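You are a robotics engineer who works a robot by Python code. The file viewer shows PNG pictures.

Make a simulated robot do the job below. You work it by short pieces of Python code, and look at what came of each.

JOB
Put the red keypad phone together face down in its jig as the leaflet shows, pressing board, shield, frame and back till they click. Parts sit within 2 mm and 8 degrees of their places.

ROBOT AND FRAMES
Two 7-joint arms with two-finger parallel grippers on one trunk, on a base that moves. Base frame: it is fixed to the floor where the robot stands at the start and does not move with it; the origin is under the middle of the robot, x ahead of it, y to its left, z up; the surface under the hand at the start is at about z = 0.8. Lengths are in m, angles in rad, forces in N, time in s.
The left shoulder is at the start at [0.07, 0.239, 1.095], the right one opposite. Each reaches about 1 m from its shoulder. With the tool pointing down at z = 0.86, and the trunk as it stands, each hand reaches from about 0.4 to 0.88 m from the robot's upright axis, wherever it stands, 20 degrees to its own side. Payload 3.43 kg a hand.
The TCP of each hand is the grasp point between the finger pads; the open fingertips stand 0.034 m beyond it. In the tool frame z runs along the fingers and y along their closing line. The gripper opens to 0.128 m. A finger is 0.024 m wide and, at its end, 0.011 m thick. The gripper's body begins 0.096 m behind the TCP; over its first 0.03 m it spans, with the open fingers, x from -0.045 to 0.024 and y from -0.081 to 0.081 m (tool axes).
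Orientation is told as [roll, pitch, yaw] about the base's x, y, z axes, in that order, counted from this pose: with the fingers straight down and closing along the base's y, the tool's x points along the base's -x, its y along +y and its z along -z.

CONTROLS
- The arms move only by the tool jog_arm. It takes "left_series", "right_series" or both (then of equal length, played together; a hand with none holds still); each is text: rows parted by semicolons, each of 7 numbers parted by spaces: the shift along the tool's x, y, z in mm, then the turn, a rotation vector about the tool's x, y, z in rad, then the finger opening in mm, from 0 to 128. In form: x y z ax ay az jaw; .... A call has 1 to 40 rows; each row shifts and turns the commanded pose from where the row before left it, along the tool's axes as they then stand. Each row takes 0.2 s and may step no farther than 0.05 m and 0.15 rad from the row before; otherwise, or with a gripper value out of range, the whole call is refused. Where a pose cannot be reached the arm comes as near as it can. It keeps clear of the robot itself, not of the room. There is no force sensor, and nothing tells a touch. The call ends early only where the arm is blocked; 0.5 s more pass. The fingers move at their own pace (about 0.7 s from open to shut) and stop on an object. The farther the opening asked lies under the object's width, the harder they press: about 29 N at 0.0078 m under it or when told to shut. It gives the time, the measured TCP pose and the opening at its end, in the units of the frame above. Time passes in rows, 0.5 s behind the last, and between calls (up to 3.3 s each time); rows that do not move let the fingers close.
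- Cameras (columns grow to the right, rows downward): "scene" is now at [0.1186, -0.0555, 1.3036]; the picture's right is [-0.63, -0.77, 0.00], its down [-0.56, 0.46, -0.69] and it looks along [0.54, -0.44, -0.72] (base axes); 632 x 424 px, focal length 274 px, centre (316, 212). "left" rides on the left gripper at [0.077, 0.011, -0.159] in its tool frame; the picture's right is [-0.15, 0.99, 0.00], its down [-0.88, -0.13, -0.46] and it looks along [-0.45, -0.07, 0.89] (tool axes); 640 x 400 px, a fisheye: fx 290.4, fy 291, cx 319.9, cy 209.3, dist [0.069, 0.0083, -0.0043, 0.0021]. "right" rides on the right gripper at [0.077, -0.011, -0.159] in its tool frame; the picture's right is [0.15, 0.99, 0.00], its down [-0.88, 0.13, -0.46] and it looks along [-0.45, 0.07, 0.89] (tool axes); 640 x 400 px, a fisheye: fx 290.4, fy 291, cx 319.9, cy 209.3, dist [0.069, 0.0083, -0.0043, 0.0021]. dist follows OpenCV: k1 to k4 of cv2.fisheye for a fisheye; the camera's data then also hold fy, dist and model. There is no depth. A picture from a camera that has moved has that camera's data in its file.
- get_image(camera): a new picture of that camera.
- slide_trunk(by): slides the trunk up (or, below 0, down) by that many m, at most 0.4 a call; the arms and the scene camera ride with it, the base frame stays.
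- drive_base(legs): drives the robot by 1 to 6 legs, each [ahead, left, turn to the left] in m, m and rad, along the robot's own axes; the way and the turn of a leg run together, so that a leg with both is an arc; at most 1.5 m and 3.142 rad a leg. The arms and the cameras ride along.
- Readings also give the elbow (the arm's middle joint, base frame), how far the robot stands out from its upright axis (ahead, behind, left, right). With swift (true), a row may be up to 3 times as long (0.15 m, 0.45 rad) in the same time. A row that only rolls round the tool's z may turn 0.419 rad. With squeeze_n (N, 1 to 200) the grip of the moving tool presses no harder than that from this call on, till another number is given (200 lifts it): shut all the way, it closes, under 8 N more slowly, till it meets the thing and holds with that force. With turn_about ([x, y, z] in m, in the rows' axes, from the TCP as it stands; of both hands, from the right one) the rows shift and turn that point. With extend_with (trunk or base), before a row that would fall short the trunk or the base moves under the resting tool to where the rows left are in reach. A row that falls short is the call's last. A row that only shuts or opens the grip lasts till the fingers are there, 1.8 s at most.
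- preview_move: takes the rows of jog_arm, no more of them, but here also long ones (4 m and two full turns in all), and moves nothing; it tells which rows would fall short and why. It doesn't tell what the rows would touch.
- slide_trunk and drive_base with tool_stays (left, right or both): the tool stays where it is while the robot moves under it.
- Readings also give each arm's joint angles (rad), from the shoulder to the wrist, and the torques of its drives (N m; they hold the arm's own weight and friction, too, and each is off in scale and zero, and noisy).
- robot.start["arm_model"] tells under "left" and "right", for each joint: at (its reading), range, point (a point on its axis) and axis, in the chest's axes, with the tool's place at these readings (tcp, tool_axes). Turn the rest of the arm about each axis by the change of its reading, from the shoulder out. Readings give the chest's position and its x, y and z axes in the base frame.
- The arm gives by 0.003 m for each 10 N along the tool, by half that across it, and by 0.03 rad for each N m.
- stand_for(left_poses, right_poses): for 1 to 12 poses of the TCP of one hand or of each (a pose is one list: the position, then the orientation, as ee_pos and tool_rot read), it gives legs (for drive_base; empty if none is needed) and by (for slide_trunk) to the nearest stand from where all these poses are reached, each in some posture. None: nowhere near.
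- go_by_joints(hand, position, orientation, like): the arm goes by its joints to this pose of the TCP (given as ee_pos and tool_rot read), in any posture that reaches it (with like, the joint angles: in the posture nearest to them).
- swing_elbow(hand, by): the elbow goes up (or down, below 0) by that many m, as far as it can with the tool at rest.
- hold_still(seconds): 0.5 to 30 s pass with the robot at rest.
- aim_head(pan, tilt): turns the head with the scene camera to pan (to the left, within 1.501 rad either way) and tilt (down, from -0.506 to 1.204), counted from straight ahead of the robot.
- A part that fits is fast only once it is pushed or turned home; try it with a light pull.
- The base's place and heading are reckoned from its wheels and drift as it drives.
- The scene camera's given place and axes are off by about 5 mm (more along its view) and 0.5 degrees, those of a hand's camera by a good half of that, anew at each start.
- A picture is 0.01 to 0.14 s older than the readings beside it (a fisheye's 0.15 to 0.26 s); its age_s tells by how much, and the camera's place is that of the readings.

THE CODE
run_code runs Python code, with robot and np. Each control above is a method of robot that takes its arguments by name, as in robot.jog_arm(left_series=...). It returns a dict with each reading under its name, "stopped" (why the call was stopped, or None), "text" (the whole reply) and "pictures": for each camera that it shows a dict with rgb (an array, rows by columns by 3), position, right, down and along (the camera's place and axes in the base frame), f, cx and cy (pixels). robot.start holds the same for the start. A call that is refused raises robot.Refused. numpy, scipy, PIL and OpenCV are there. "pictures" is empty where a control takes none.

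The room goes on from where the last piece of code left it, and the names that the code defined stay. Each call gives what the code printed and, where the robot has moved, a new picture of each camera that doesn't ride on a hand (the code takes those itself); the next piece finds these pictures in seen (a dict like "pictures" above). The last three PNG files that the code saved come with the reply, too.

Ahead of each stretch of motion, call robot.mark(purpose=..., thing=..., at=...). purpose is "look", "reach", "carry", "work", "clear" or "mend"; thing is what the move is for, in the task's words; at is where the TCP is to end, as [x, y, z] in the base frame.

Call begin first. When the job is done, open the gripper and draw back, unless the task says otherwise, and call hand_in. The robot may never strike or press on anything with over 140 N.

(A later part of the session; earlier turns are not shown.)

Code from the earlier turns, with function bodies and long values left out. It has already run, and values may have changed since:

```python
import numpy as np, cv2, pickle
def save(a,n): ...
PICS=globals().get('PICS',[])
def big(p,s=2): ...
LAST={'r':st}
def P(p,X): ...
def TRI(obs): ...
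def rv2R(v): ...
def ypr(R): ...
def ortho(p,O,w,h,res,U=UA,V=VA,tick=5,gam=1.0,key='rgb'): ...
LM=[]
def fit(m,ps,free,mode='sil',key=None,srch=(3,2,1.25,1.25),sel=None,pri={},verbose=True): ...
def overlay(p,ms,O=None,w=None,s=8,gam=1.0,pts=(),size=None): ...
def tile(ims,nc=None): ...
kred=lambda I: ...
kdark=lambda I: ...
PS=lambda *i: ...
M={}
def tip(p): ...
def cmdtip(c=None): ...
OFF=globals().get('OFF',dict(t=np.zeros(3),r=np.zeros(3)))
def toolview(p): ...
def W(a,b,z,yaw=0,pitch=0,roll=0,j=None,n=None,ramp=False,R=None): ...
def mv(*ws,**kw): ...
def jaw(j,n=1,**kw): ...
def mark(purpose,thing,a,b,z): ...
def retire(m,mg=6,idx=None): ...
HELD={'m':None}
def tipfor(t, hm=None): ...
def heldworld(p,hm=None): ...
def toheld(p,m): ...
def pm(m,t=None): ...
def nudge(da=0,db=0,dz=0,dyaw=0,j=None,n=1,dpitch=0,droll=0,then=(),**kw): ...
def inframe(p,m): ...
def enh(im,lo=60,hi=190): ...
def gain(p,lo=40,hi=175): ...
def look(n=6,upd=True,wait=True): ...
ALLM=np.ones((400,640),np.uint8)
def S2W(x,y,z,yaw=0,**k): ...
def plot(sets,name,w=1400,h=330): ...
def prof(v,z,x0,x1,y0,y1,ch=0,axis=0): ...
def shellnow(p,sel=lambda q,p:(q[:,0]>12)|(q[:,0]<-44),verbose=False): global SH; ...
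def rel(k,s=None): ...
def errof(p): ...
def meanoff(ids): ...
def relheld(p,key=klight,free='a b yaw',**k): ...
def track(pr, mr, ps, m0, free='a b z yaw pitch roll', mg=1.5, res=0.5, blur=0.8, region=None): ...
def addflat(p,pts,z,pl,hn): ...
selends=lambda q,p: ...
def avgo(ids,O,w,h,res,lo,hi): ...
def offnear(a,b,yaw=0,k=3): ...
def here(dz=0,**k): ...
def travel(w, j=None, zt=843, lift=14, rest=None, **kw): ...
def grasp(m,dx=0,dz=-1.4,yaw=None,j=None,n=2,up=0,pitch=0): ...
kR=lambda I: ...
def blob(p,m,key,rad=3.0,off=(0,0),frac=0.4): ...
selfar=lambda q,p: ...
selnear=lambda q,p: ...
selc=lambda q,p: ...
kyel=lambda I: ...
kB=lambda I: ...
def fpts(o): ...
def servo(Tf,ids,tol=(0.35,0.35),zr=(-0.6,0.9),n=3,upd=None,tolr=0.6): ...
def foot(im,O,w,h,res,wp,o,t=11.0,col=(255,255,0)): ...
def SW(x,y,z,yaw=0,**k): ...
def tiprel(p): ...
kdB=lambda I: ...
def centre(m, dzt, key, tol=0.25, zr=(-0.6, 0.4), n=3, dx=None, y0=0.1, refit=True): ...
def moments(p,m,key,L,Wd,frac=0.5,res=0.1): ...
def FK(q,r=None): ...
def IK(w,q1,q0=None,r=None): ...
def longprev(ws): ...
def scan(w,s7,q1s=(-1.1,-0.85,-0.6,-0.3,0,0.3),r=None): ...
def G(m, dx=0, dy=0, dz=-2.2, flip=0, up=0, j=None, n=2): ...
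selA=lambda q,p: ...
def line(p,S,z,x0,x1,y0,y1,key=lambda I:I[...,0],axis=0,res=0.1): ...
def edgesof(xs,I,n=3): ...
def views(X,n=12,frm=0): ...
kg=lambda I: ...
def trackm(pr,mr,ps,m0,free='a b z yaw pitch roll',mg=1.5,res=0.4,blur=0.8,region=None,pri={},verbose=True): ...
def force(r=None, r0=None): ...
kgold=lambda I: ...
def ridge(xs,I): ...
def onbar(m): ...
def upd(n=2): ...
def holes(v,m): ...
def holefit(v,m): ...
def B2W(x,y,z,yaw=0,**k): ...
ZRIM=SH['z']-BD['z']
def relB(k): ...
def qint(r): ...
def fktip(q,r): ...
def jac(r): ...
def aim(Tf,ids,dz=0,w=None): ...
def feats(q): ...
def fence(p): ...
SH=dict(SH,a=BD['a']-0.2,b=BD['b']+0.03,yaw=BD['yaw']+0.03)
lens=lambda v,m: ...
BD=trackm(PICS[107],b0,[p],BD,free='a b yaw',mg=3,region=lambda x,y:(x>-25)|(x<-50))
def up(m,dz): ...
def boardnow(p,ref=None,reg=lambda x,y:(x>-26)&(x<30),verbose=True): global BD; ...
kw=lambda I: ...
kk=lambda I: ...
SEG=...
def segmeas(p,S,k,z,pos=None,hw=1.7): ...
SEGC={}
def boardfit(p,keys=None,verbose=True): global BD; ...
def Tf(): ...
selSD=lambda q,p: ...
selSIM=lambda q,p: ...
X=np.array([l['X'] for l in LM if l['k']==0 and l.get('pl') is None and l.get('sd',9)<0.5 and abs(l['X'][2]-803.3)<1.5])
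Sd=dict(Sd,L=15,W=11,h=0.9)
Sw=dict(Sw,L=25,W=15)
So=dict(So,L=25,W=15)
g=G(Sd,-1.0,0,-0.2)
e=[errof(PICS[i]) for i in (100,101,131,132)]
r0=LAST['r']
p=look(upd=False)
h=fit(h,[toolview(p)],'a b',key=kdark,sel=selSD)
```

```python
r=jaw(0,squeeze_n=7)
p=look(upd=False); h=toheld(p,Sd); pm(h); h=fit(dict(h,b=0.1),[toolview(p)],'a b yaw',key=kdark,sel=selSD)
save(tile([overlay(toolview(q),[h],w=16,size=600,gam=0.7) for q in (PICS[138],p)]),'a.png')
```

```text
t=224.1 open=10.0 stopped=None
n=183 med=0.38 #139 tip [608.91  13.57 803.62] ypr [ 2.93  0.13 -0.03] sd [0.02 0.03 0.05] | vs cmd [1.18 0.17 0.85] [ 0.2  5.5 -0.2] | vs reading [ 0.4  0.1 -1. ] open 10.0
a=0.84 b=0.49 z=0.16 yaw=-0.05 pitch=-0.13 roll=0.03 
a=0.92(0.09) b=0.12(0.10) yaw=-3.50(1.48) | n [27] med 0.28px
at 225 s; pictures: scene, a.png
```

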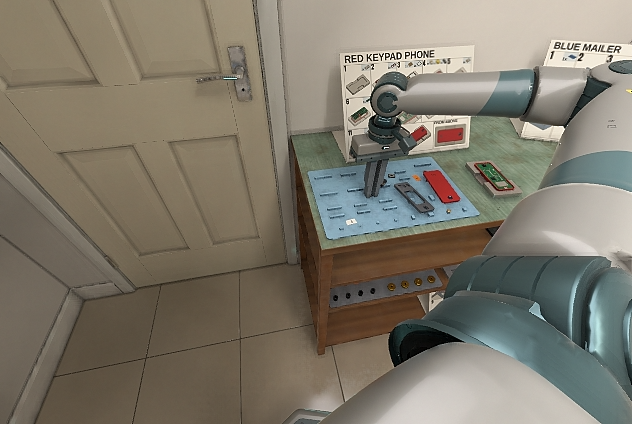

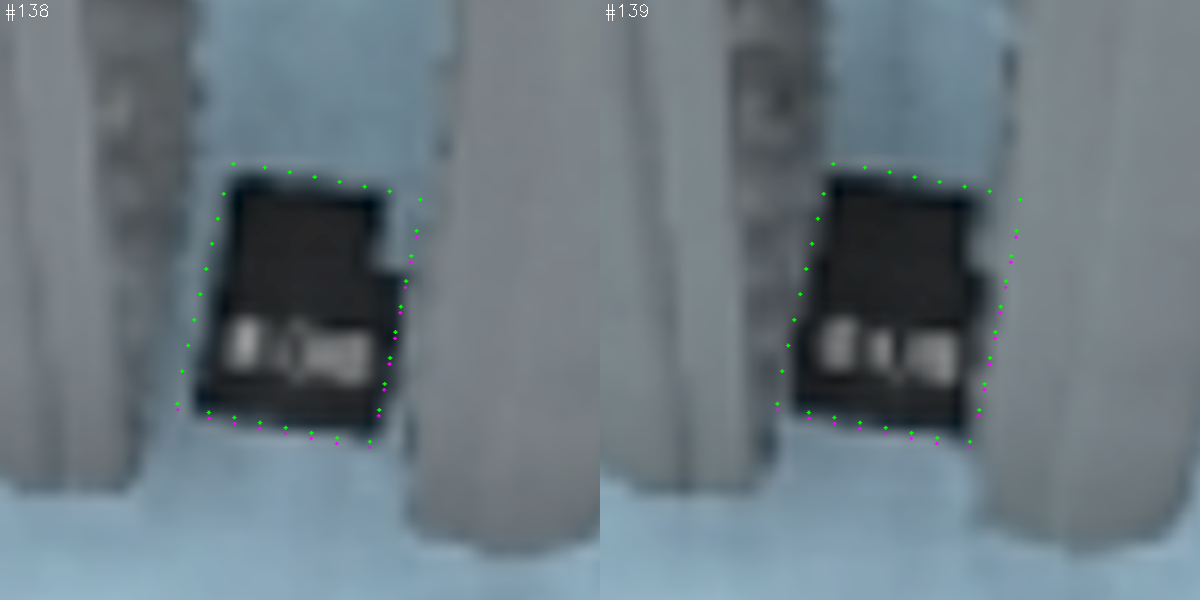

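```python
hs=dict(h,a=0.92,b=0.0,yaw=0,pitch=0,roll=0); HELD['m']=hs; retire(Sd,mg=3)
def Tf(): return tipfor(B2W(-12.25,-7.82,ZRIM+0.9+HELD['m']['z'],0))
x,R=Tf(); mark('carry','SD card',*x)
nudge(0,0,4,then=[(0,-2,12,None,1)]); p=look(upd=False)
selL=lambda q,p:(q[:,1]>-3.5)
for i in (138,139,140): fit(hs,[toolview(PICS[i])],'a b yaw',key=kdark,sel=selL)
save(tile([overlay(toolview(q),[hs],w=16,size=600,gam=0.7) for q in (PICS[139],p)]),'a.png')
```

```text
t=225.5 rows=2 err=[1.5 0.3 1. ] open=10.3 q=[-0.791, 1.684, 0.719, 2.026, 1.611, -1.464, 0.969]
n=202 med=0.32 #140 tip [608.52  12.07 819.32] ypr [2.96 0.14 0.13] sd [0.03 0.03 0.05] | vs cmd [0.79 0.67 0.54] [2.9 5.9 0.3] | vs reading [-0.3  0.3 -1.2] open 10.3
a=0.92(0.10) b=-0.39(0.09) yaw=-1.11(1.20) | n [20] med 0.16px
a=0.89(0.10) b=-0.11(0.10) yaw=-1.76(1.42) | n [20] med 0.22px
a=0.90(0.09) b=-0.15(0.11) yaw=-2.21(1.46) | n [20] med 0.22px
at 226 s; pictures: scene, a.png
```

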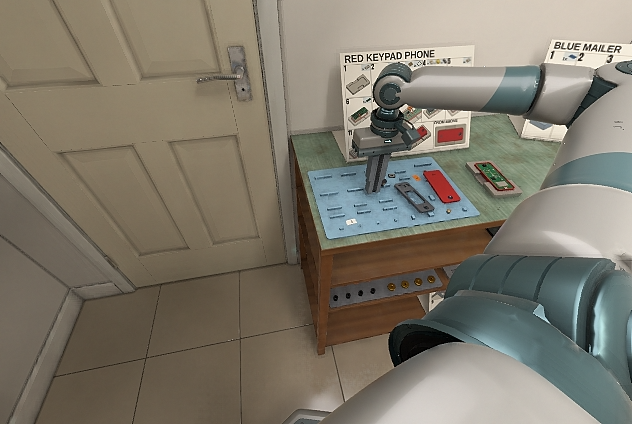

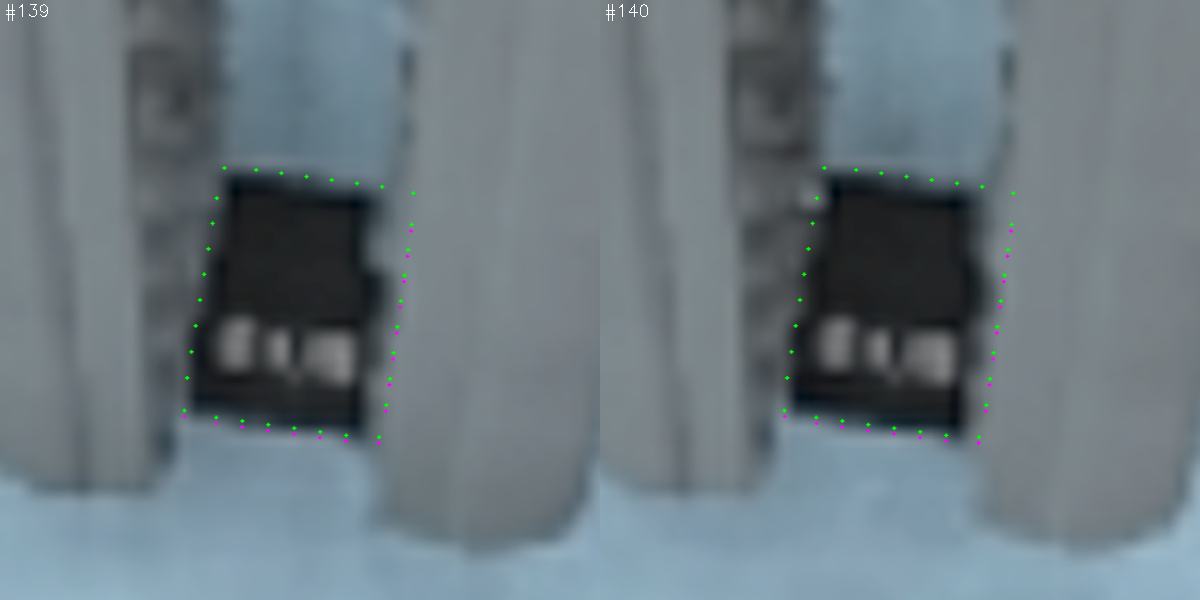

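```python
HELD['m']=dict(hs,a=0.93,b=0.0,yaw=-0.5,z=0.16)
x,R=Tf()
e=[errof(PICS[i]) for i in (94,95,104,105,134,135)]; OFF['t']=np.mean([q[0] for q in e],0); OFF['r']=np.mean([q[1] for q in e],0); print(OFF)
r=travel(W(*(x+[0,0,3.5]),R=R),zt=841,lift=6)
p=look(upd=False); boardfit(p,[k for k in SEG if k[0]!='c']); tiprel(p); relB(heldworld(p))
save(tile([ortho(inframe(p,BD),np.array([0,0,1.5]),60,130,0.12,tick=5,gam=0.8),overlay(toolview(p),[HELD['m']],w=16,size=600,gam=0.7)]),'a.png')
```

```text
{'t': array([0.07174688, 0.40943912, 0.8206617 ]), 'r': array([-0.00087828,  0.00255929,  0.00134737])}
t=229.2 rows=13 err=[1.1 0.5 2.3] open=10.3 q=[-0.778, 1.215, 1.197, 1.401, 1.243, -1.895, 0.012]
n=296 med=0.08 #141 tip [ 593.7  -359.55  821.39] ypr [-2.85  0.15 -0.13] sd [0.02 0.02 0.02] | vs cmd [ 0.83  0.54 -0.47] [-3.1  5.4 -0.2] | vs reading [ 0.1 -0.  -1.3] open 10.3
board a=606.46 b=-352.61 yaw=-3.26 {'fN': 0.13, 'fF': -0.13, 'fL': -0.17, 'fR': 0.17}
tip in shell frame [-12.15  -7.66   3.11]
in shell frame [-11.42  -7.65   6.69] yaw -0.09 pitch 0.15 roll -0.13
at 230 s; pictures: scene, a.png
```

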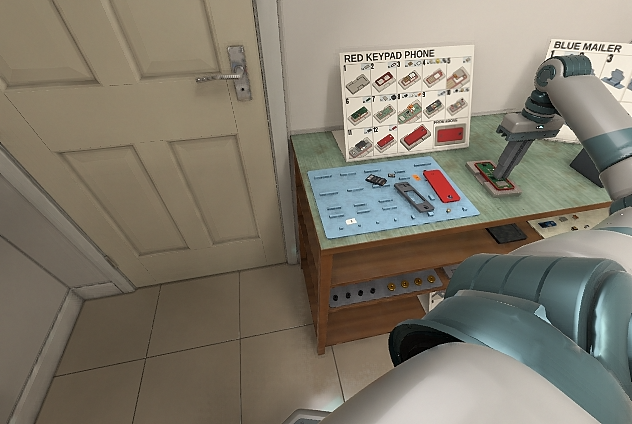

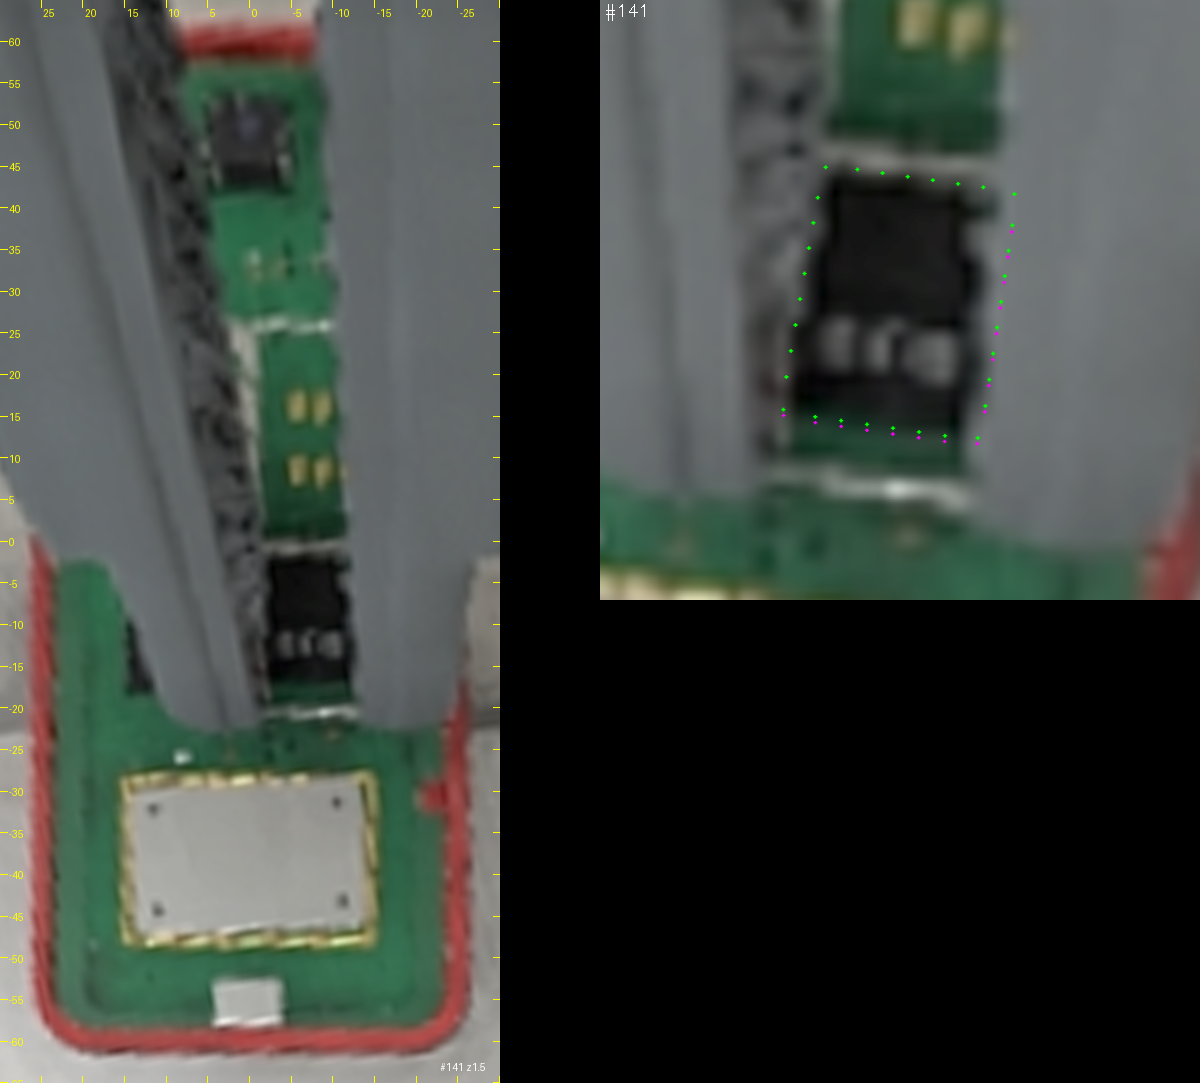

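```python
obs=[]
for i in (136,141):
    v=inframe(PICS[i],BD); c=blob(v,dict(a=47.9,b=0.2,z=5.0),lambda I:I[...,2]-I[...,1],rad=2.2); obs.append((v,P(v,c)))
print('lens',TRI(obs)); print('sdN',segmeas(dict(p,mask=ALLM),BD,'sdN',1.4),SEGC['sdN'])
BD=dict(BD,a=606.5,b=-352.62,yaw=-3.27); SH=dict(SH,a=606.45,b=-352.65,yaw=-3.23)
ids=[141]; e=errof(p); OFF['t']=e[0]*0.75+0.25*OFF['t']; OFF['r']=e[1]
x,R=Tf(); mv(W(*x,R=rv2R(OFF['r'])@cmdtip()[1])); p=look(upd=False); tiprel(p); relB(heldworld(p)); ids.append(p['idx'])
```

```text
lens (array([47.26, -0.03,  5.11]), [[-0.2, 0.0], [0.2, 0.0]])
sdN -20.47 (np.float64(-20.458327505998557), np.float64(1.4021318696160143))
t=230.3 rows=1 err=[-0.1  0.   1.5] open=10.3 q=[-0.778, 1.211, 1.197, 1.403, 1.237, -1.892, 0.01]
n=289 med=0.08 #142 tip [ 593.2  -360.41  819.62] ypr [-2.86  0.15 -0.16] sd [0.02 0.02 0.02] | vs cmd [ 0.95 -0.22  0.29] [-3.6  5.3 -0.4] | vs reading [ 0.4 -0.1 -1.1] open 10.3
tip in shell frame [-12.79  -8.49   1.33]
in shell frame [-11.9   -8.53   4.91] yaw -0.09 pitch 0.15 roll -0.16
at 231 s; pictures: scene
```

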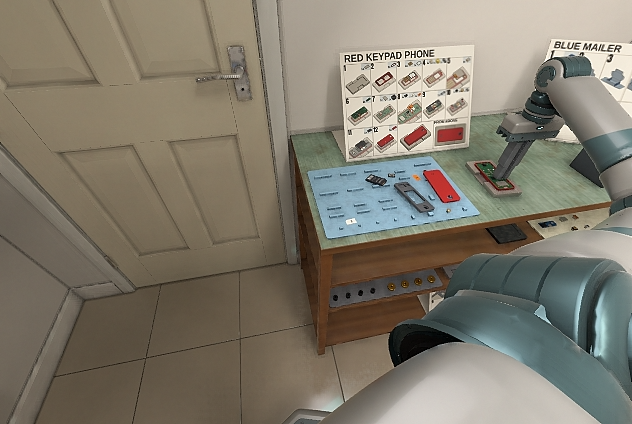

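```python
nudge(-0.27,0.52,-0.3); p=look(upd=False); tiprel(p); relB(heldworld(p)); ids.append(p['idx'])
```

```text
t=231.1 rows=1 err=[ 0.7 -0.3  1.7] open=10.3 q=[-0.778, 1.211, 1.196, 1.401, 1.239, -1.89, 0.01]
n=292 med=0.07 #143 tip [ 593.29 -360.38  819.69] ypr [-2.86  0.14 -0.16] sd [0.02 0.02 0.02] | vs cmd [ 1.31 -0.71  0.66] [-3.6  5.2 -0.3] | vs reading [-0.4 -0.5 -1.8] open 10.3
tip in shell frame [-12.7   -8.46   1.41]
in shell frame [-11.81  -8.5    4.99] yaw -0.09 pitch 0.14 roll -0.16
at 232 s; pictures: scene
```

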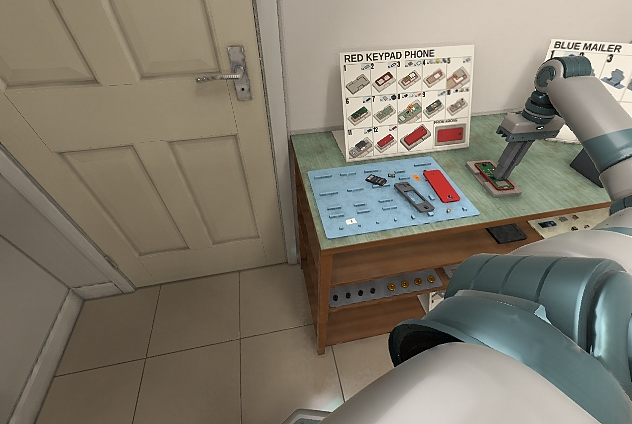

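```python
nudge(-0.15,0.08,-0.1); p=look(upd=False); tiprel(p); relB(heldworld(p)); ids.append(p['idx'])
```

```text
t=232.1 rows=1 err=[1.1 0.4 1.4] open=10.3 q=[-0.778, 1.21, 1.194, 1.407, 1.239, -1.892, 0.012]
n=288 med=0.08 #144 tip [ 592.7  -359.36  819.18] ypr [-2.86  0.14 -0.16] sd [0.02 0.02 0.02] | vs cmd [0.87 0.23 0.25] [-3.5  5.2 -0.3] | vs reading [-0.   0.  -1.1] open 10.3
tip in shell frame [-13.35  -7.48   0.9 ]
in shell frame [-12.46  -7.51   4.48] yaw -0.09 pitch 0.14 roll -0.16
at 233 s; pictures: scene
```

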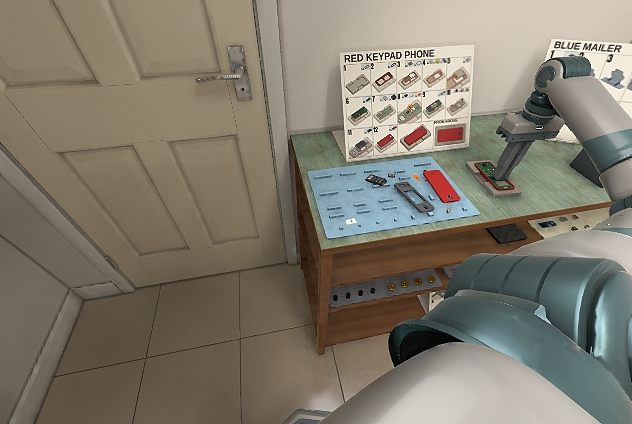

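```python
mark('clear','SD card',592.7,-359.4,819.2)
jaw(17); hm=HELD['m']; HELD['m']=None
p=look(upd=False); tiprel(p)
sd=fit(B2W(-12.25,-7.82,1.1,0,L=14.7,W=10.6,h=0,r=0.5,ns=(8,6,1),al=0.5,thr=4),[dict(p,mask=ALLM)],'a b yaw',key=kdark,sel=selSD); relB(sd)
save(tile([ortho(inframe(q,BD),np.array([-12,-8,1.3]),26,28,0.045,tick=2,gam=0.65) for q in (p,PICS[134])]),'a.png')
```

```text
t=233.1 open=17.1 stopped=None
n=290 med=0.07 #145 tip [ 592.92 -359.51  819.72] ypr [-2.86  0.22 -0.13] sd [0.02 0.02 0.02] | vs cmd [1.09 0.08 0.79] [-3.   6.6 -0.2] | vs reading [-0.5 -0.  -1.2] open 17.1
tip in shell frame [-13.12  -7.61   1.44]
a=593.89(0.08) b=-359.78(0.09) yaw=-2.07(1.28) | n [27] med 0.20px
in shell frame [-12.18  -7.86   1.1 ] yaw 1.2 pitch 0 roll 0
at 234 s; pictures: scene, a.png
```

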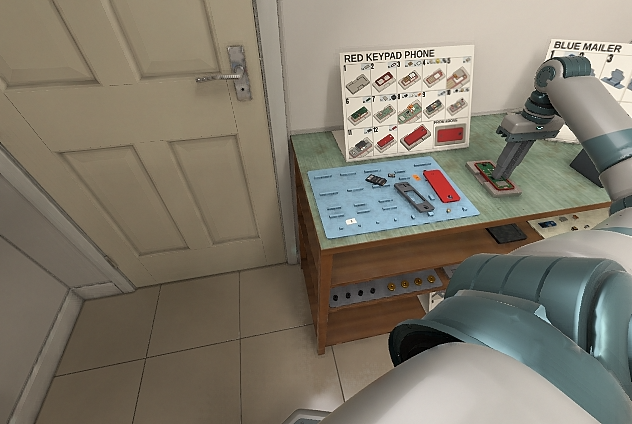

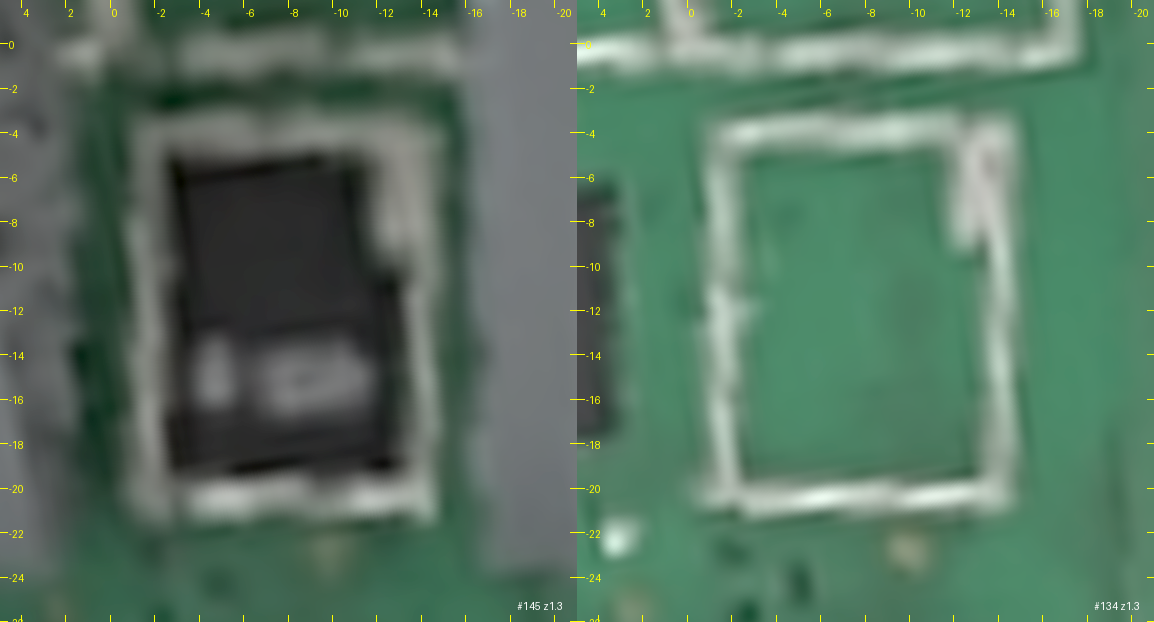

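```python
def footview(p,w,o,O,size=60,z=809.7,res=0.1,t=11.7):
    O=np.array([O[0],O[1],z]); im=ortho(p,O,size,size,res,tick=5,gam=0.8); n=im.shape[0]
    for s in (1,-1):
        q=np.array([w['t']+w['R']@[x,s*y,0] for x,y in ((-12,o/2),(12,o/2),(12,o/2+t),(-12,o/2+t))])
        uv=np.c_[(O[1]-q[:,1])/res+(n-1)/2,(O[0]-q[:,0])/res+(n-1)/2]; cv2.polylines(im,[uv.round().astype(np.int32)],True,(255,255,0),1)
    return im
g=G(Sw,2.0,0,-0.2)
save(tile([footview(PICS[i],g,19,(524,93),70) for i in (137,131)]),'a.png')
scan(g,-0.4,(-1.1,-0.85,-0.6))
```

```text
[-1.1   1.79  0.97  2.29  1.56 -1.4  -0.28] 0.0 elbow [ 0.31 -0.38  1.13] margin 0.05
   [-0.85  1.84  0.67  2.29  1.58 -1.3  -0.28] 0.0 elbow [ 0.32 -0.37  1.16] margin 0.22
   [-0.6   2.01  0.29  2.29  1.63 -1.07 -0.28] 0.0 elbow [ 0.33 -0.35  1.23] margin 0.22
at 234 s; pictures: a.png
```

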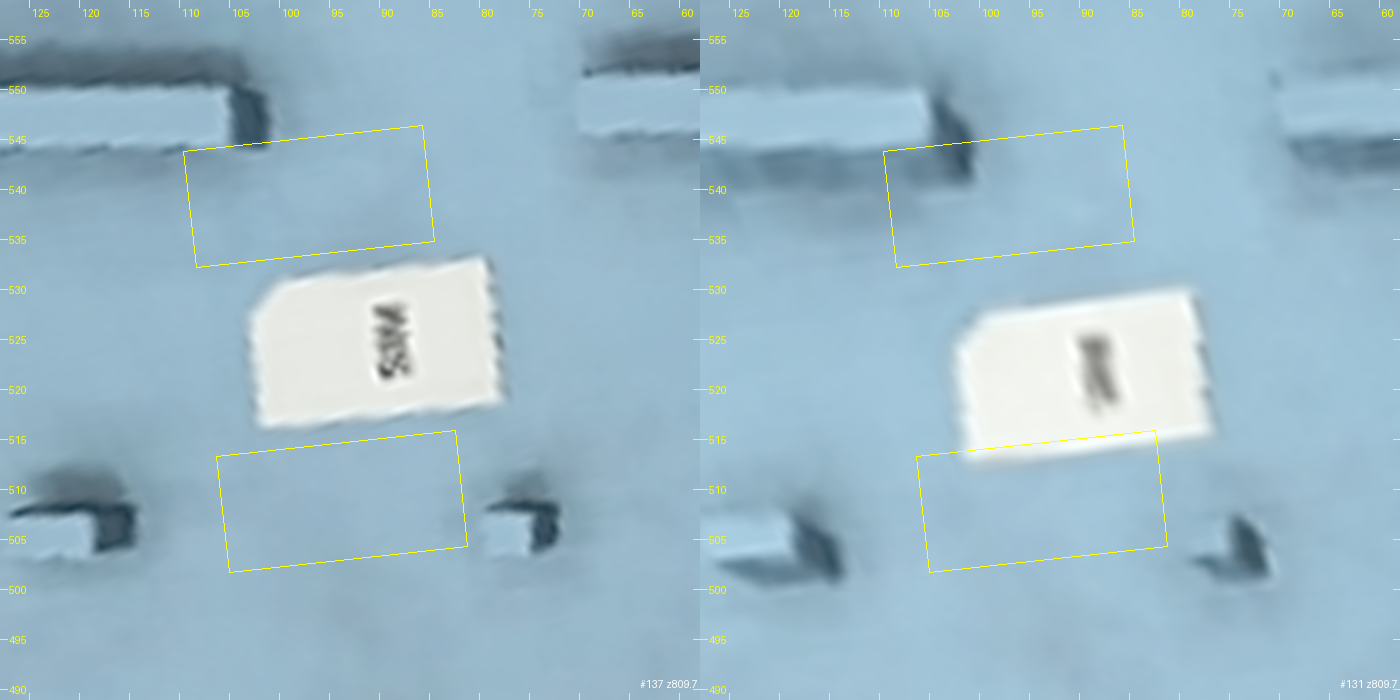

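```python
g=G(Sw,0,-1.5,-0.2,-90); mark('reach','white SIM card',*g['t'])
save(footview(PICS[137],g,29,(524,93),70),'b.png')
print([(i,errof(PICS[i])[0].round(1)) for i in (26,27,48,49,61,62,63,131,137)])
e=[errof(PICS[i]) for i in (61,62,48,49,131,137)]; OFF['t']=np.mean([q[0] for q in e],0); OFF['r']=np.mean([q[1] for q in e],0); print(OFF)
r=travel(G(Sw,0,-1.5,-0.2,-90,up=9),j=32,zt=840,lift=12)
p=look(upd=False)
kR_=lambda I:I[...,0]
h=toheld(p,Sw); pm(h); fit(h,[toolview(p)],'a b yaw',key=kR_,sel=selSIM)
save(tile([big(p,1),overlay(p,[Sw],w=34,size=600)]),'a.png')
```

```text
[(26, array([-0.4,  0.3,  0.9])), (27, array([-0.4,  0.3,  0.8])), (48, array([ 0.1,  1.6, -0.4])), (49, array([0.8, 0.6, 0.2])), (61, array([-1.8,  0.1,  2.5])), (62, array([-0.7,  0.2,  1.8])), (63, array([-0.5,  0.2,  1.7])), (131, array([1.2, 2. , 1. ])), (137, array([ 1.3,  0.5, -0.2]))]
{'t': array([0.16043557, 0.8264608 , 0.81463398]), 'r': array([ 0.00042962,  0.00338527, -0.00074511])}
t=237.3 rows=15 err=[-0.7 -0.2  0.6] open=32.3 q=[-0.859, 1.815, 0.719, 2.311, 1.58, -1.353, 1.295]
n=165 med=0.37 #146 tip [526.13  92.12 811.82] ypr [ 6.27 -0.05 -0.19] sd [0.05 0.04 0.11] | vs cmd [ 0.47 -0.65 -0.38] [-2.7  2.2  0.5] | vs reading [ 1.  -0.2 -0.7] open 32.3
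a=-1.66 b=1.53 z=-7.60 yaw=89.93 pitch=-0.19 roll=0.05 
a=-1.69(0.06) b=1.72(0.08) yaw=89.76(0.58) | n [37] med 0.23px
at 238 s; pictures: scene, b.png, a.png
```

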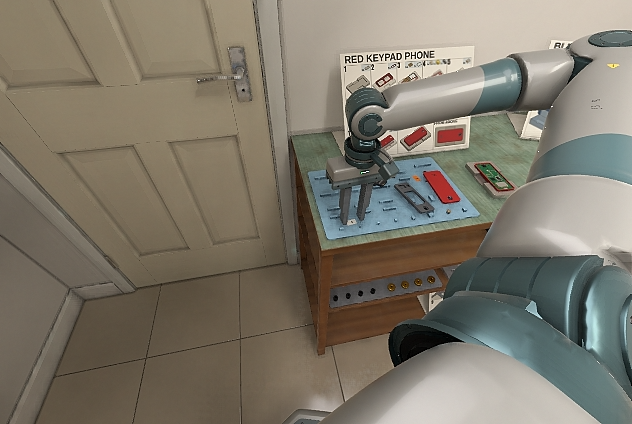

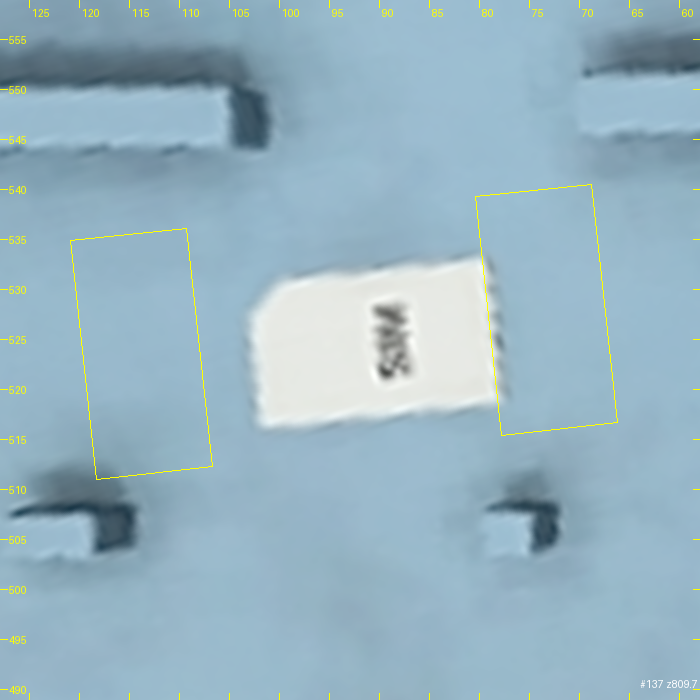

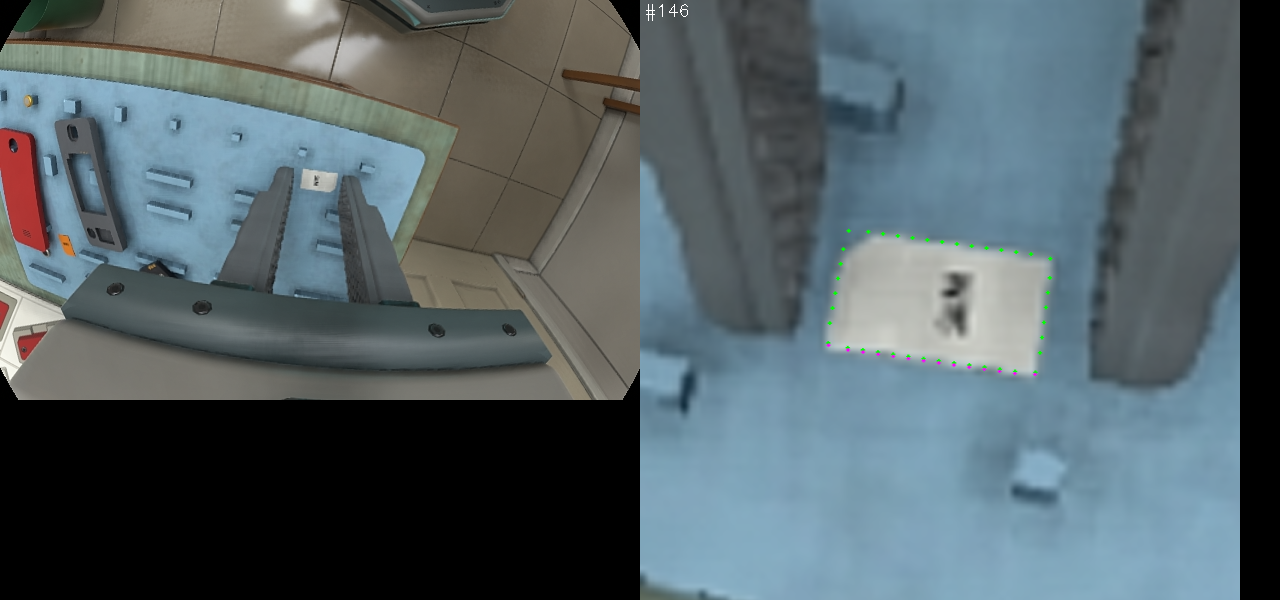

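```python
Sw=dict(Sw,b=Sw['b']+0.15)
OFF['t']=np.array([0.45,-0.3,-0.15]); OFF['r']=errof(p)[1]; r0=LAST['r']
mv(G(Sw,-0.05,-1.5,-1.15,-90,up=2.5,n=1,j=28.5),G(Sw,-0.05,-1.5,-1.15,-90,n=1,j=28.5)); p=look(upd=False)
h=toheld(p,Sw); pm(h); h=fit(h,[toolview(p)],'a b yaw',key=kR_,sel=selSIM); print(force(None,r0))
```

```text
t=238.6 rows=2 err=[0.9 0.8 3.2] open=29.6 q=[-0.876, 1.826, 0.709, 2.309, 1.564, -1.326, 1.302]
n=166 med=0.35 #147 tip [525.93  94.11 803.86] ypr [ 6.26 -0.02 -0.14] sd [0.05 0.04 0.11] | vs cmd [0.56 0.11 0.65] [-5.   1.6  1.5] | vs reading [ 0.  -1.1 -1.3] open 29.6
a=-1.65 b=-0.34 z=0.35 yaw=89.94 pitch=-0.14 roll=0.02 
a=-1.71(0.06) b=-0.34(0.08) yaw=89.47(0.57) | n [37] med 0.18px
[-1.2 -0.1  3. ]
at 239 s; pictures: scene
```

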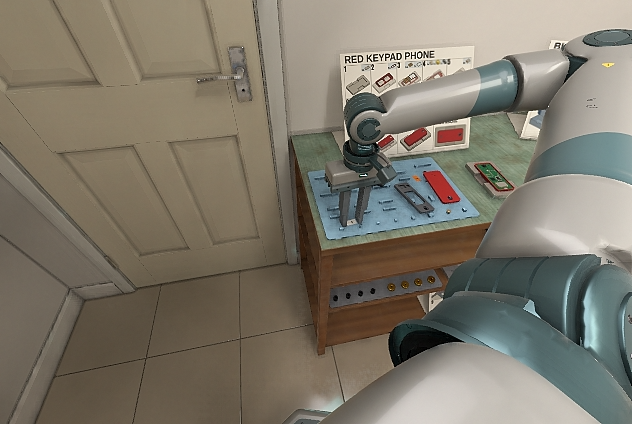

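```python
r=jaw(0,squeeze_n=6)
p=look(upd=False); h=toheld(p,Sw); pm(h); h=fit(dict(h,b=0.1),[toolview(p)],'a b yaw',key=kR_,sel=selSIM)
ht=trackm(toolview(PICS[147]),fit(toheld(PICS[147],Sw),[toolview(PICS[147])],'a b yaw',key=kR_,sel=selSIM),[toolview(p)],h,free='a b',mg=3)
save(tile([overlay(toolview(q),[h],w=20,size=600,gam=0.9) for q in (PICS[147],p)]),'a.png')
```

```text
t=239.9 open=24.8 stopped=None
n=166 med=0.34 #148 tip [526.11  94.23 803.75] ypr [ 6.23  0.14 -0.11] sd [0.05 0.04 0.11] | vs cmd [0.73 0.23 0.55] [-4.9  4.4  1.1] | vs reading [ 0.1 -1.1 -1.3] open 24.8
a=-1.84 b=-0.45 z=0.45 yaw=89.96 pitch=-0.11 roll=-0.14 
a=-1.75(0.06) b=0.17(0.07) yaw=90.07(0.52) | n [37] med 0.17px
a=-1.71(0.06) b=-0.34(0.08) yaw=89.47(0.57) | n [37] med 0.18px
track rms 0.49 n 1104 a=-1.85 b=0.22 z=0.45 yaw=90.07 pitch=-0.11 roll=-0.14
at 240 s; pictures: scene, a.png
```

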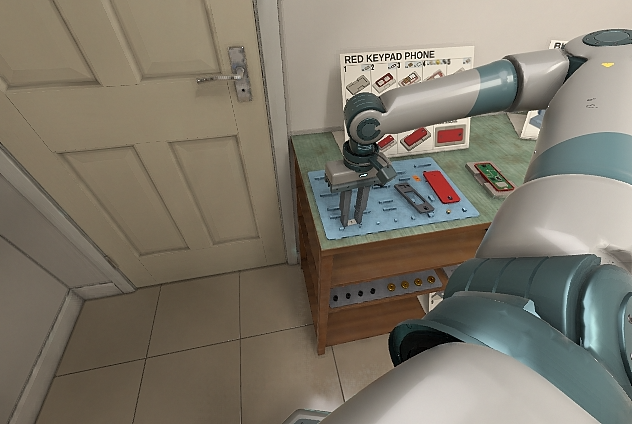

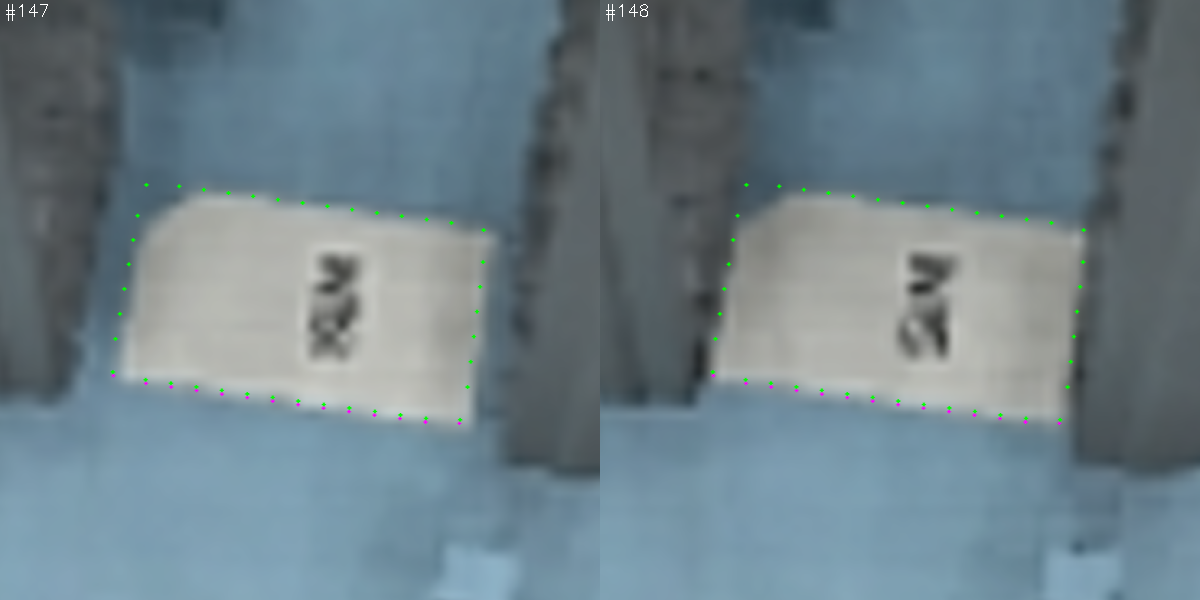

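```python
HELD['m']=fit(dict(h,z=0.1,pitch=0,roll=0),[toolview(p)],'a b yaw',key=kR_,sel=selSIM); HREF=p; retire(Sw,mg=3)
def Tf(): return tipfor(B2W(12.74,-8.67,ZRIM-0.2+HELD['m']['z'],0))
x,R=Tf(); print(x,ypr(R)); mark('carry','white SIM card',*x)
e=[errof(PICS[i]) for i in (115,116,119,124,126)]; OFF['t']=np.mean([q[0] for q in e],0); OFF['r']=np.mean([q[1] for q in e],0); print(OFF)
r=travel(W(*(x+[0,0,4.5]),R=R),zt=841,lift=14)
p=look(upd=False); boardfit(p,[k for k in SEG if k[0]!='c']); tiprel(p); relB(heldworld(p))
hh=fit(HELD['m'],[toolview(p)],'a b yaw',key=kR_,sel=selSIM)
save(tile([ortho(inframe(p,BD),np.array([0,0,1.5]),60,130,0.12,tick=5,gam=0.8),overlay(toolview(p),[HELD['m']],w=20,size=600,gam=0.9)]),'a.png')
```

```text
a=-1.61(0.06) b=0.19(0.07) yaw=90.12(0.52) | n [37] med 0.16px
[ 618.44435527 -363.60026766  818.081486  ] [-93.39254794   0.           0.        ]
{'t': array([0.51173959, 1.23376831, 1.15306868]), 'r': array([0.0003729 , 0.00266508, 0.00245687])}
t=244.6 rows=18 err=[-0.2  2.6  1. ] open=24.8 q=[-0.752, 1.272, 1.133, 1.314, 1.258, -1.845, 1.576]
n=68 med=0.15 #149 tip [ 618.17 -362.49  822.52] ypr [-93.61  -0.12   0.09] sd [0.05 0.03 0.06] | vs cmd [0.24 2.34 1.09] [-1.9  1.2 -1.4] | vs reading [ 0.1 -0.  -0.5] open 24.8
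board a=606.80 b=-352.54 yaw=-2.89 {'simF_L': -0.02, 'simL1': 0.07, 'simL2': -0.05, 'fN': 0.02, 'fL': -0.01}
tip in shell frame [12.26 -9.16  4.23]
in shell frame [12.06 -7.75  7.75] yaw -0.6 pitch -0.09 roll -0.12
a=-1.62(0.06) b=0.06(0.07) yaw=90.51(0.51) | n [37] med 0.15px
at 245 s; pictures: scene, a.png
```

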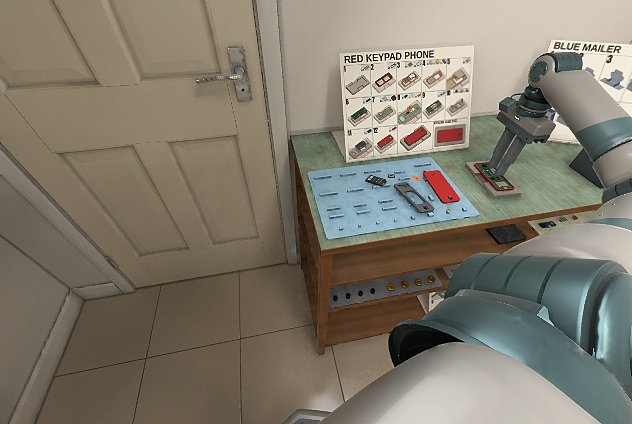

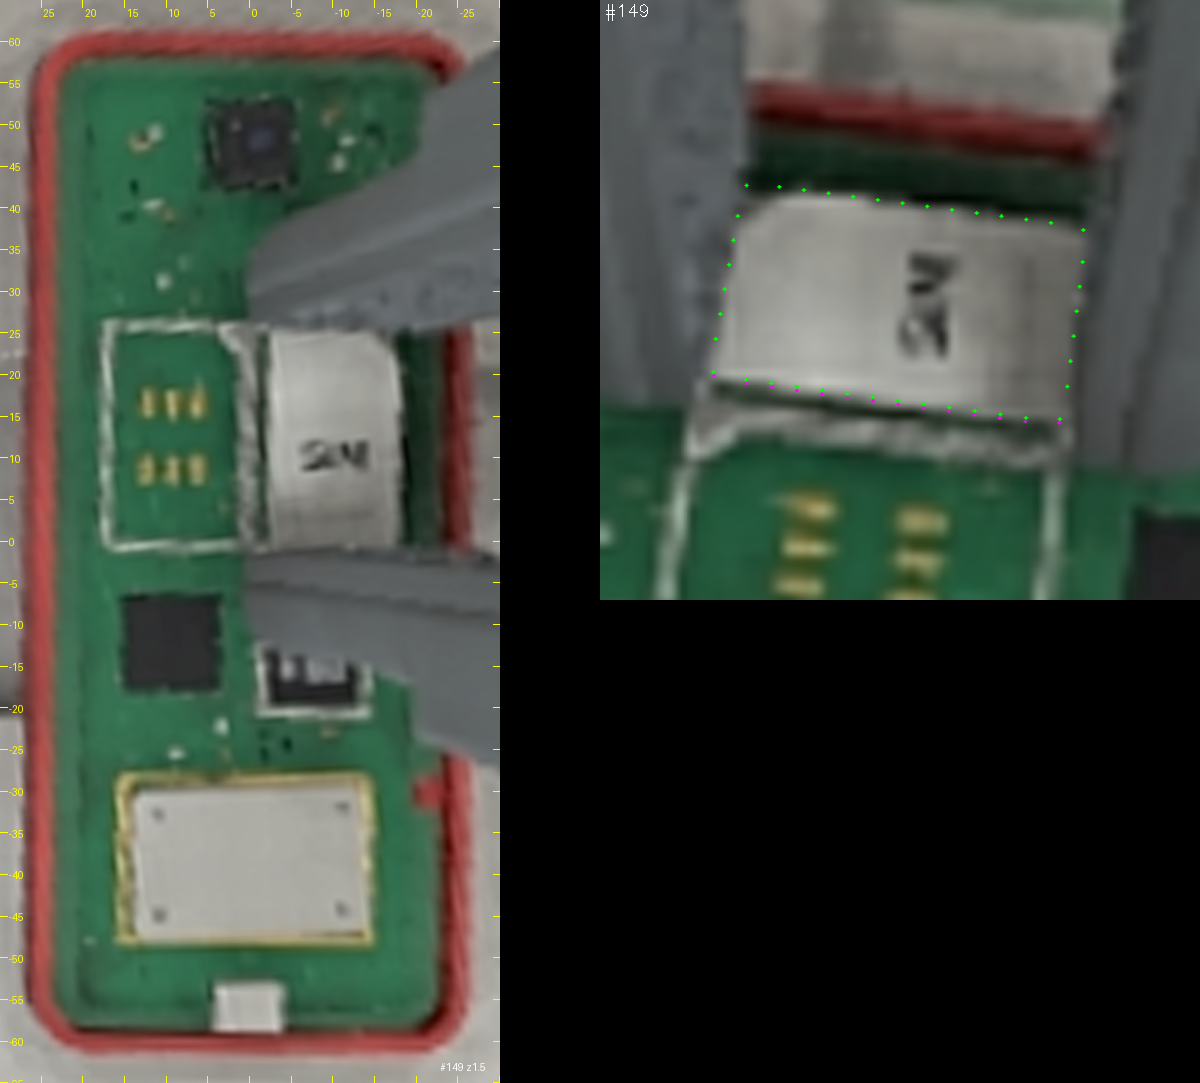

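```python
BD=dict(BD,a=606.5,b=-352.62,yaw=-3.27)
def segres(p,keys): return {k:round(segmeas(dict(p,mask=ALLM),BD,k,SEGC[k][1],SEGC[k][0])-float(SEGC[k][0]),2) for k in keys}
print(segres(p,['simN_L','simF_L','simL1','simL2','simM','sdN','fN','fF','fL','fR']))
s2=fit(SH,[p],'a b yaw',key=kred); pm(SH); print(inframe(p,BD)['C'])
```

```text
{'simN_L': 0.22, 'simF_L': 0.21, 'simL1': 0.21, 'simL2': 0.17, 'simM': 0.24, 'sdN': 0.22, 'fN': 0.32, 'fF': -0.11, 'fL': -0.16, 'fR': 0.28}
a=606.65(0.04) b=-352.94(0.04) yaw=-3.26(0.07) | n [97] med 0.16px
a=606.45 b=-352.65 z=818.28 yaw=-3.23 pitch=0.00 roll=0.00 
[  4.07968124  67.47711947 192.89225786]
at 245 s; pictures: none, as the robot has not moved
```

```python
c=B2W(0.21,0.17,0); BD0=dict(BD); BD=dict(BD,a=c['a'],b=c['b'])
HELD['m']=dict(HELD['m'],b=0.12,yaw=90.25)
ids=[149]; e=errof(p); OFF['t']=e[0]*0.7+0.3*OFF['t']; OFF['r']=e[1]
x,R=Tf(); mv(W(*x,R=rv2R(OFF['r'])@cmdtip()[1])); p=look(upd=False); tiprel(p); relB(heldworld(p)); ids.append(p['idx']); print(segres(p,['simN_L','simF_L','simL1','simL2','sdN']))
```

```text
t=245.7 rows=1 err=[-0.1  1.4  2.1] open=24.8 q=[-0.752, 1.272, 1.121, 1.307, 1.258, -1.833, 1.571]
n=65 med=0.13 #150 tip [ 619.14 -363.88  818.73] ypr [-93.58  -0.12   0.07] sd [0.05 0.03 0.06] | vs cmd [0.73 1.57 1.75] [-1.8  1.5 -0.9] | vs reading [ 0.5  0.4 -1.1] open 24.8
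tip in shell frame [ 13.3  -10.5    0.45]
in shell frame [13.18 -9.08  3.97] yaw -0.06 pitch -0.07 roll -0.12
{'simN_L': -0.0, 'simF_L': -0.04, 'simL1': -0.02, 'simL2': -0.06, 'sdN': 0.08}
at 246 s; pictures: scene
```

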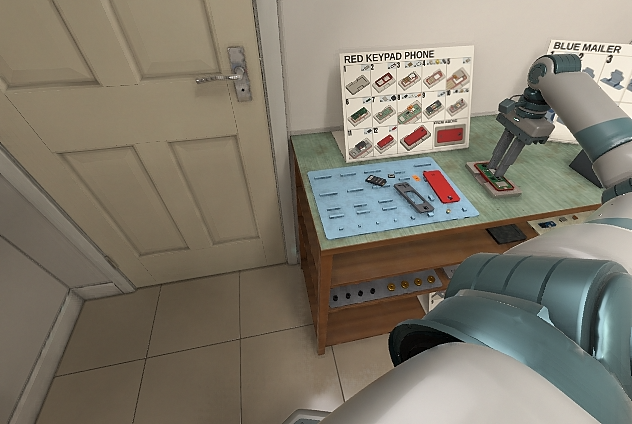

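```python
nudge(-0.36,0.28,-0.65); p=look(upd=False); tiprel(p); relB(heldworld(p)); ids.append(p['idx']); print(segres(p,['simN_L','simF_L','simL1','simL2','sdN']))
```

```text
t=246.5 rows=1 err=[-0.3  1.2  2.4] open=24.8 q=[-0.752, 1.269, 1.122, 1.309, 1.257, -1.833, 1.571]
n=61 med=0.12 #151 tip [ 618.52 -363.89  818.19] ypr [-93.58  -0.1    0.09] sd [0.06 0.03 0.06] | vs cmd [0.47 1.29 1.86] [-1.5  1.2 -0.9] | vs reading [ 0.2  0.1 -0.8] open 24.8
tip in shell frame [ 12.68 -10.54  -0.09]
in shell frame [12.56 -9.12  3.43] yaw -0.06 pitch -0.09 roll -0.1
{'simN_L': -0.02, 'simF_L': -0.04, 'simL1': 0.01, 'simL2': -0.03, 'sdN': -0.0}
at 247 s; pictures: scene
```

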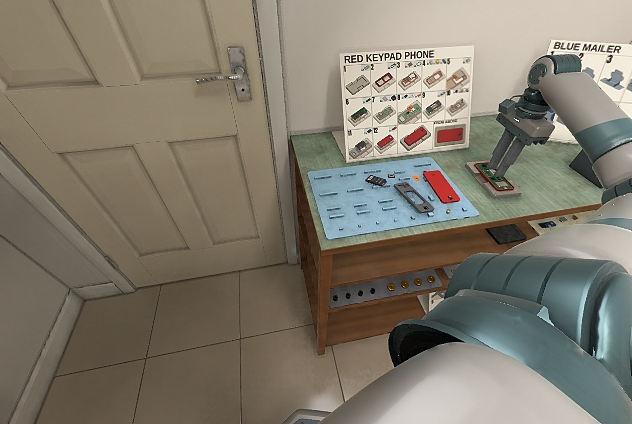

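```python
nudge(0.15,0.25,-0.3); p=look(upd=False); tiprel(p); relB(heldworld(p)); ids.append(p['idx']); print(segres(p,['simN_L','simF_L','simL1','simL2','sdN']))
```

```text
t=247.6 rows=1 err=[0.1 1.9 2. ] open=24.8 q=[-0.75, 1.269, 1.117, 1.311, 1.258, -1.829, 1.574]
n=63 med=0.12 #152 tip [ 618.84 -363.12  816.99] ypr [-93.58  -0.13   0.06] sd [0.05 0.03 0.06] | vs cmd [0.64 1.8  0.97] [-1.9  1.7 -0.8] | vs reading [ 0.1 -0.5 -1.2] open 24.8
tip in shell frame [12.96 -9.76 -1.29]
in shell frame [12.84 -8.34  2.23] yaw -0.06 pitch -0.06 roll -0.13
{'simN_L': 0.12, 'simF_L': 0.13, 'simL1': -0.04, 'simL2': -0.07, 'sdN': 0.17}
at 248 s; pictures: scene
```

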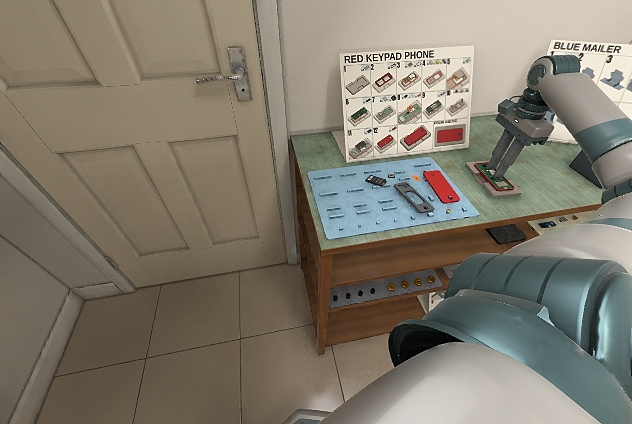

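```python
mark('clear','white SIM card',618.8,-363.1,820)
nudge(0,0,1.5,j=29.5,n=2); hm=HELD['m']; HELD['m']=None
p=look(upd=False); tiprel(p); print(segres(p,['simN_L','simF_L','simL1','simL2','simM','simR1','simR2','simN_R','simF_R']))
sw=fit(B2W(12.74,-8.67,1.0,0,L=24.7,W=14.8,h=0,r=0.8,ns=(12,6,1),al=0.5,thr=4),[dict(p,mask=ALLM)],'a b yaw',key=kR_,sel=selSIM,srch=(1,0.75)); relB(sw)
tt=trackm(toolview(HREF),hm,[dict(p,mask=ALLM)],sw,free='a b',mg=3); relB(tt)
save(tile([ortho(inframe(q,BD),np.array([12,0,1.3]),44,36,0.05,tick=2,gam=1.0) for q in (p,)]),'a.png')
```

```text
t=249.1 rows=2 err=[0.2 1.8 2.7] open=29.6 q=[-0.75, 1.271, 1.121, 1.311, 1.258, -1.834, 1.573]
n=60 med=0.13 #153 tip [ 618.4  -363.44  818.36] ypr [-93.59  -0.11  -0.02] sd [0.05 0.03 0.06] | vs cmd [0.2  1.48 0.84] [-1.6  3.2 -1.1] | vs reading [-0.3 -0.  -1.4] open 29.6
tip in shell frame [ 12.54 -10.1    0.08]
{'simN_L': 0.18, 'simF_L': 0.15, 'simL1': -0.06, 'simL2': -0.1, 'simM': -2.18, 'simR1': 1.92, 'simR2': 1.95, 'simN_R': 1.58, 'simF_R': -1.88}
a=618.98(0.10) b=-361.94(0.08) yaw=-4.04(0.83) | n [35] med 0.37px
in shell frame [12.78 -8.77  1.  ] yaw -0.77 pitch 0 roll 0
track rms 0.62 n 1104 a=619.06 b=-361.94 z=815.86 yaw=-4.04 pitch=0.00 roll=0.00 
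in shell frame [12.86 -8.76  1.  ] yaw -0.77 pitch 0 roll 0
at 250 s; pictures: scene, a.png
```

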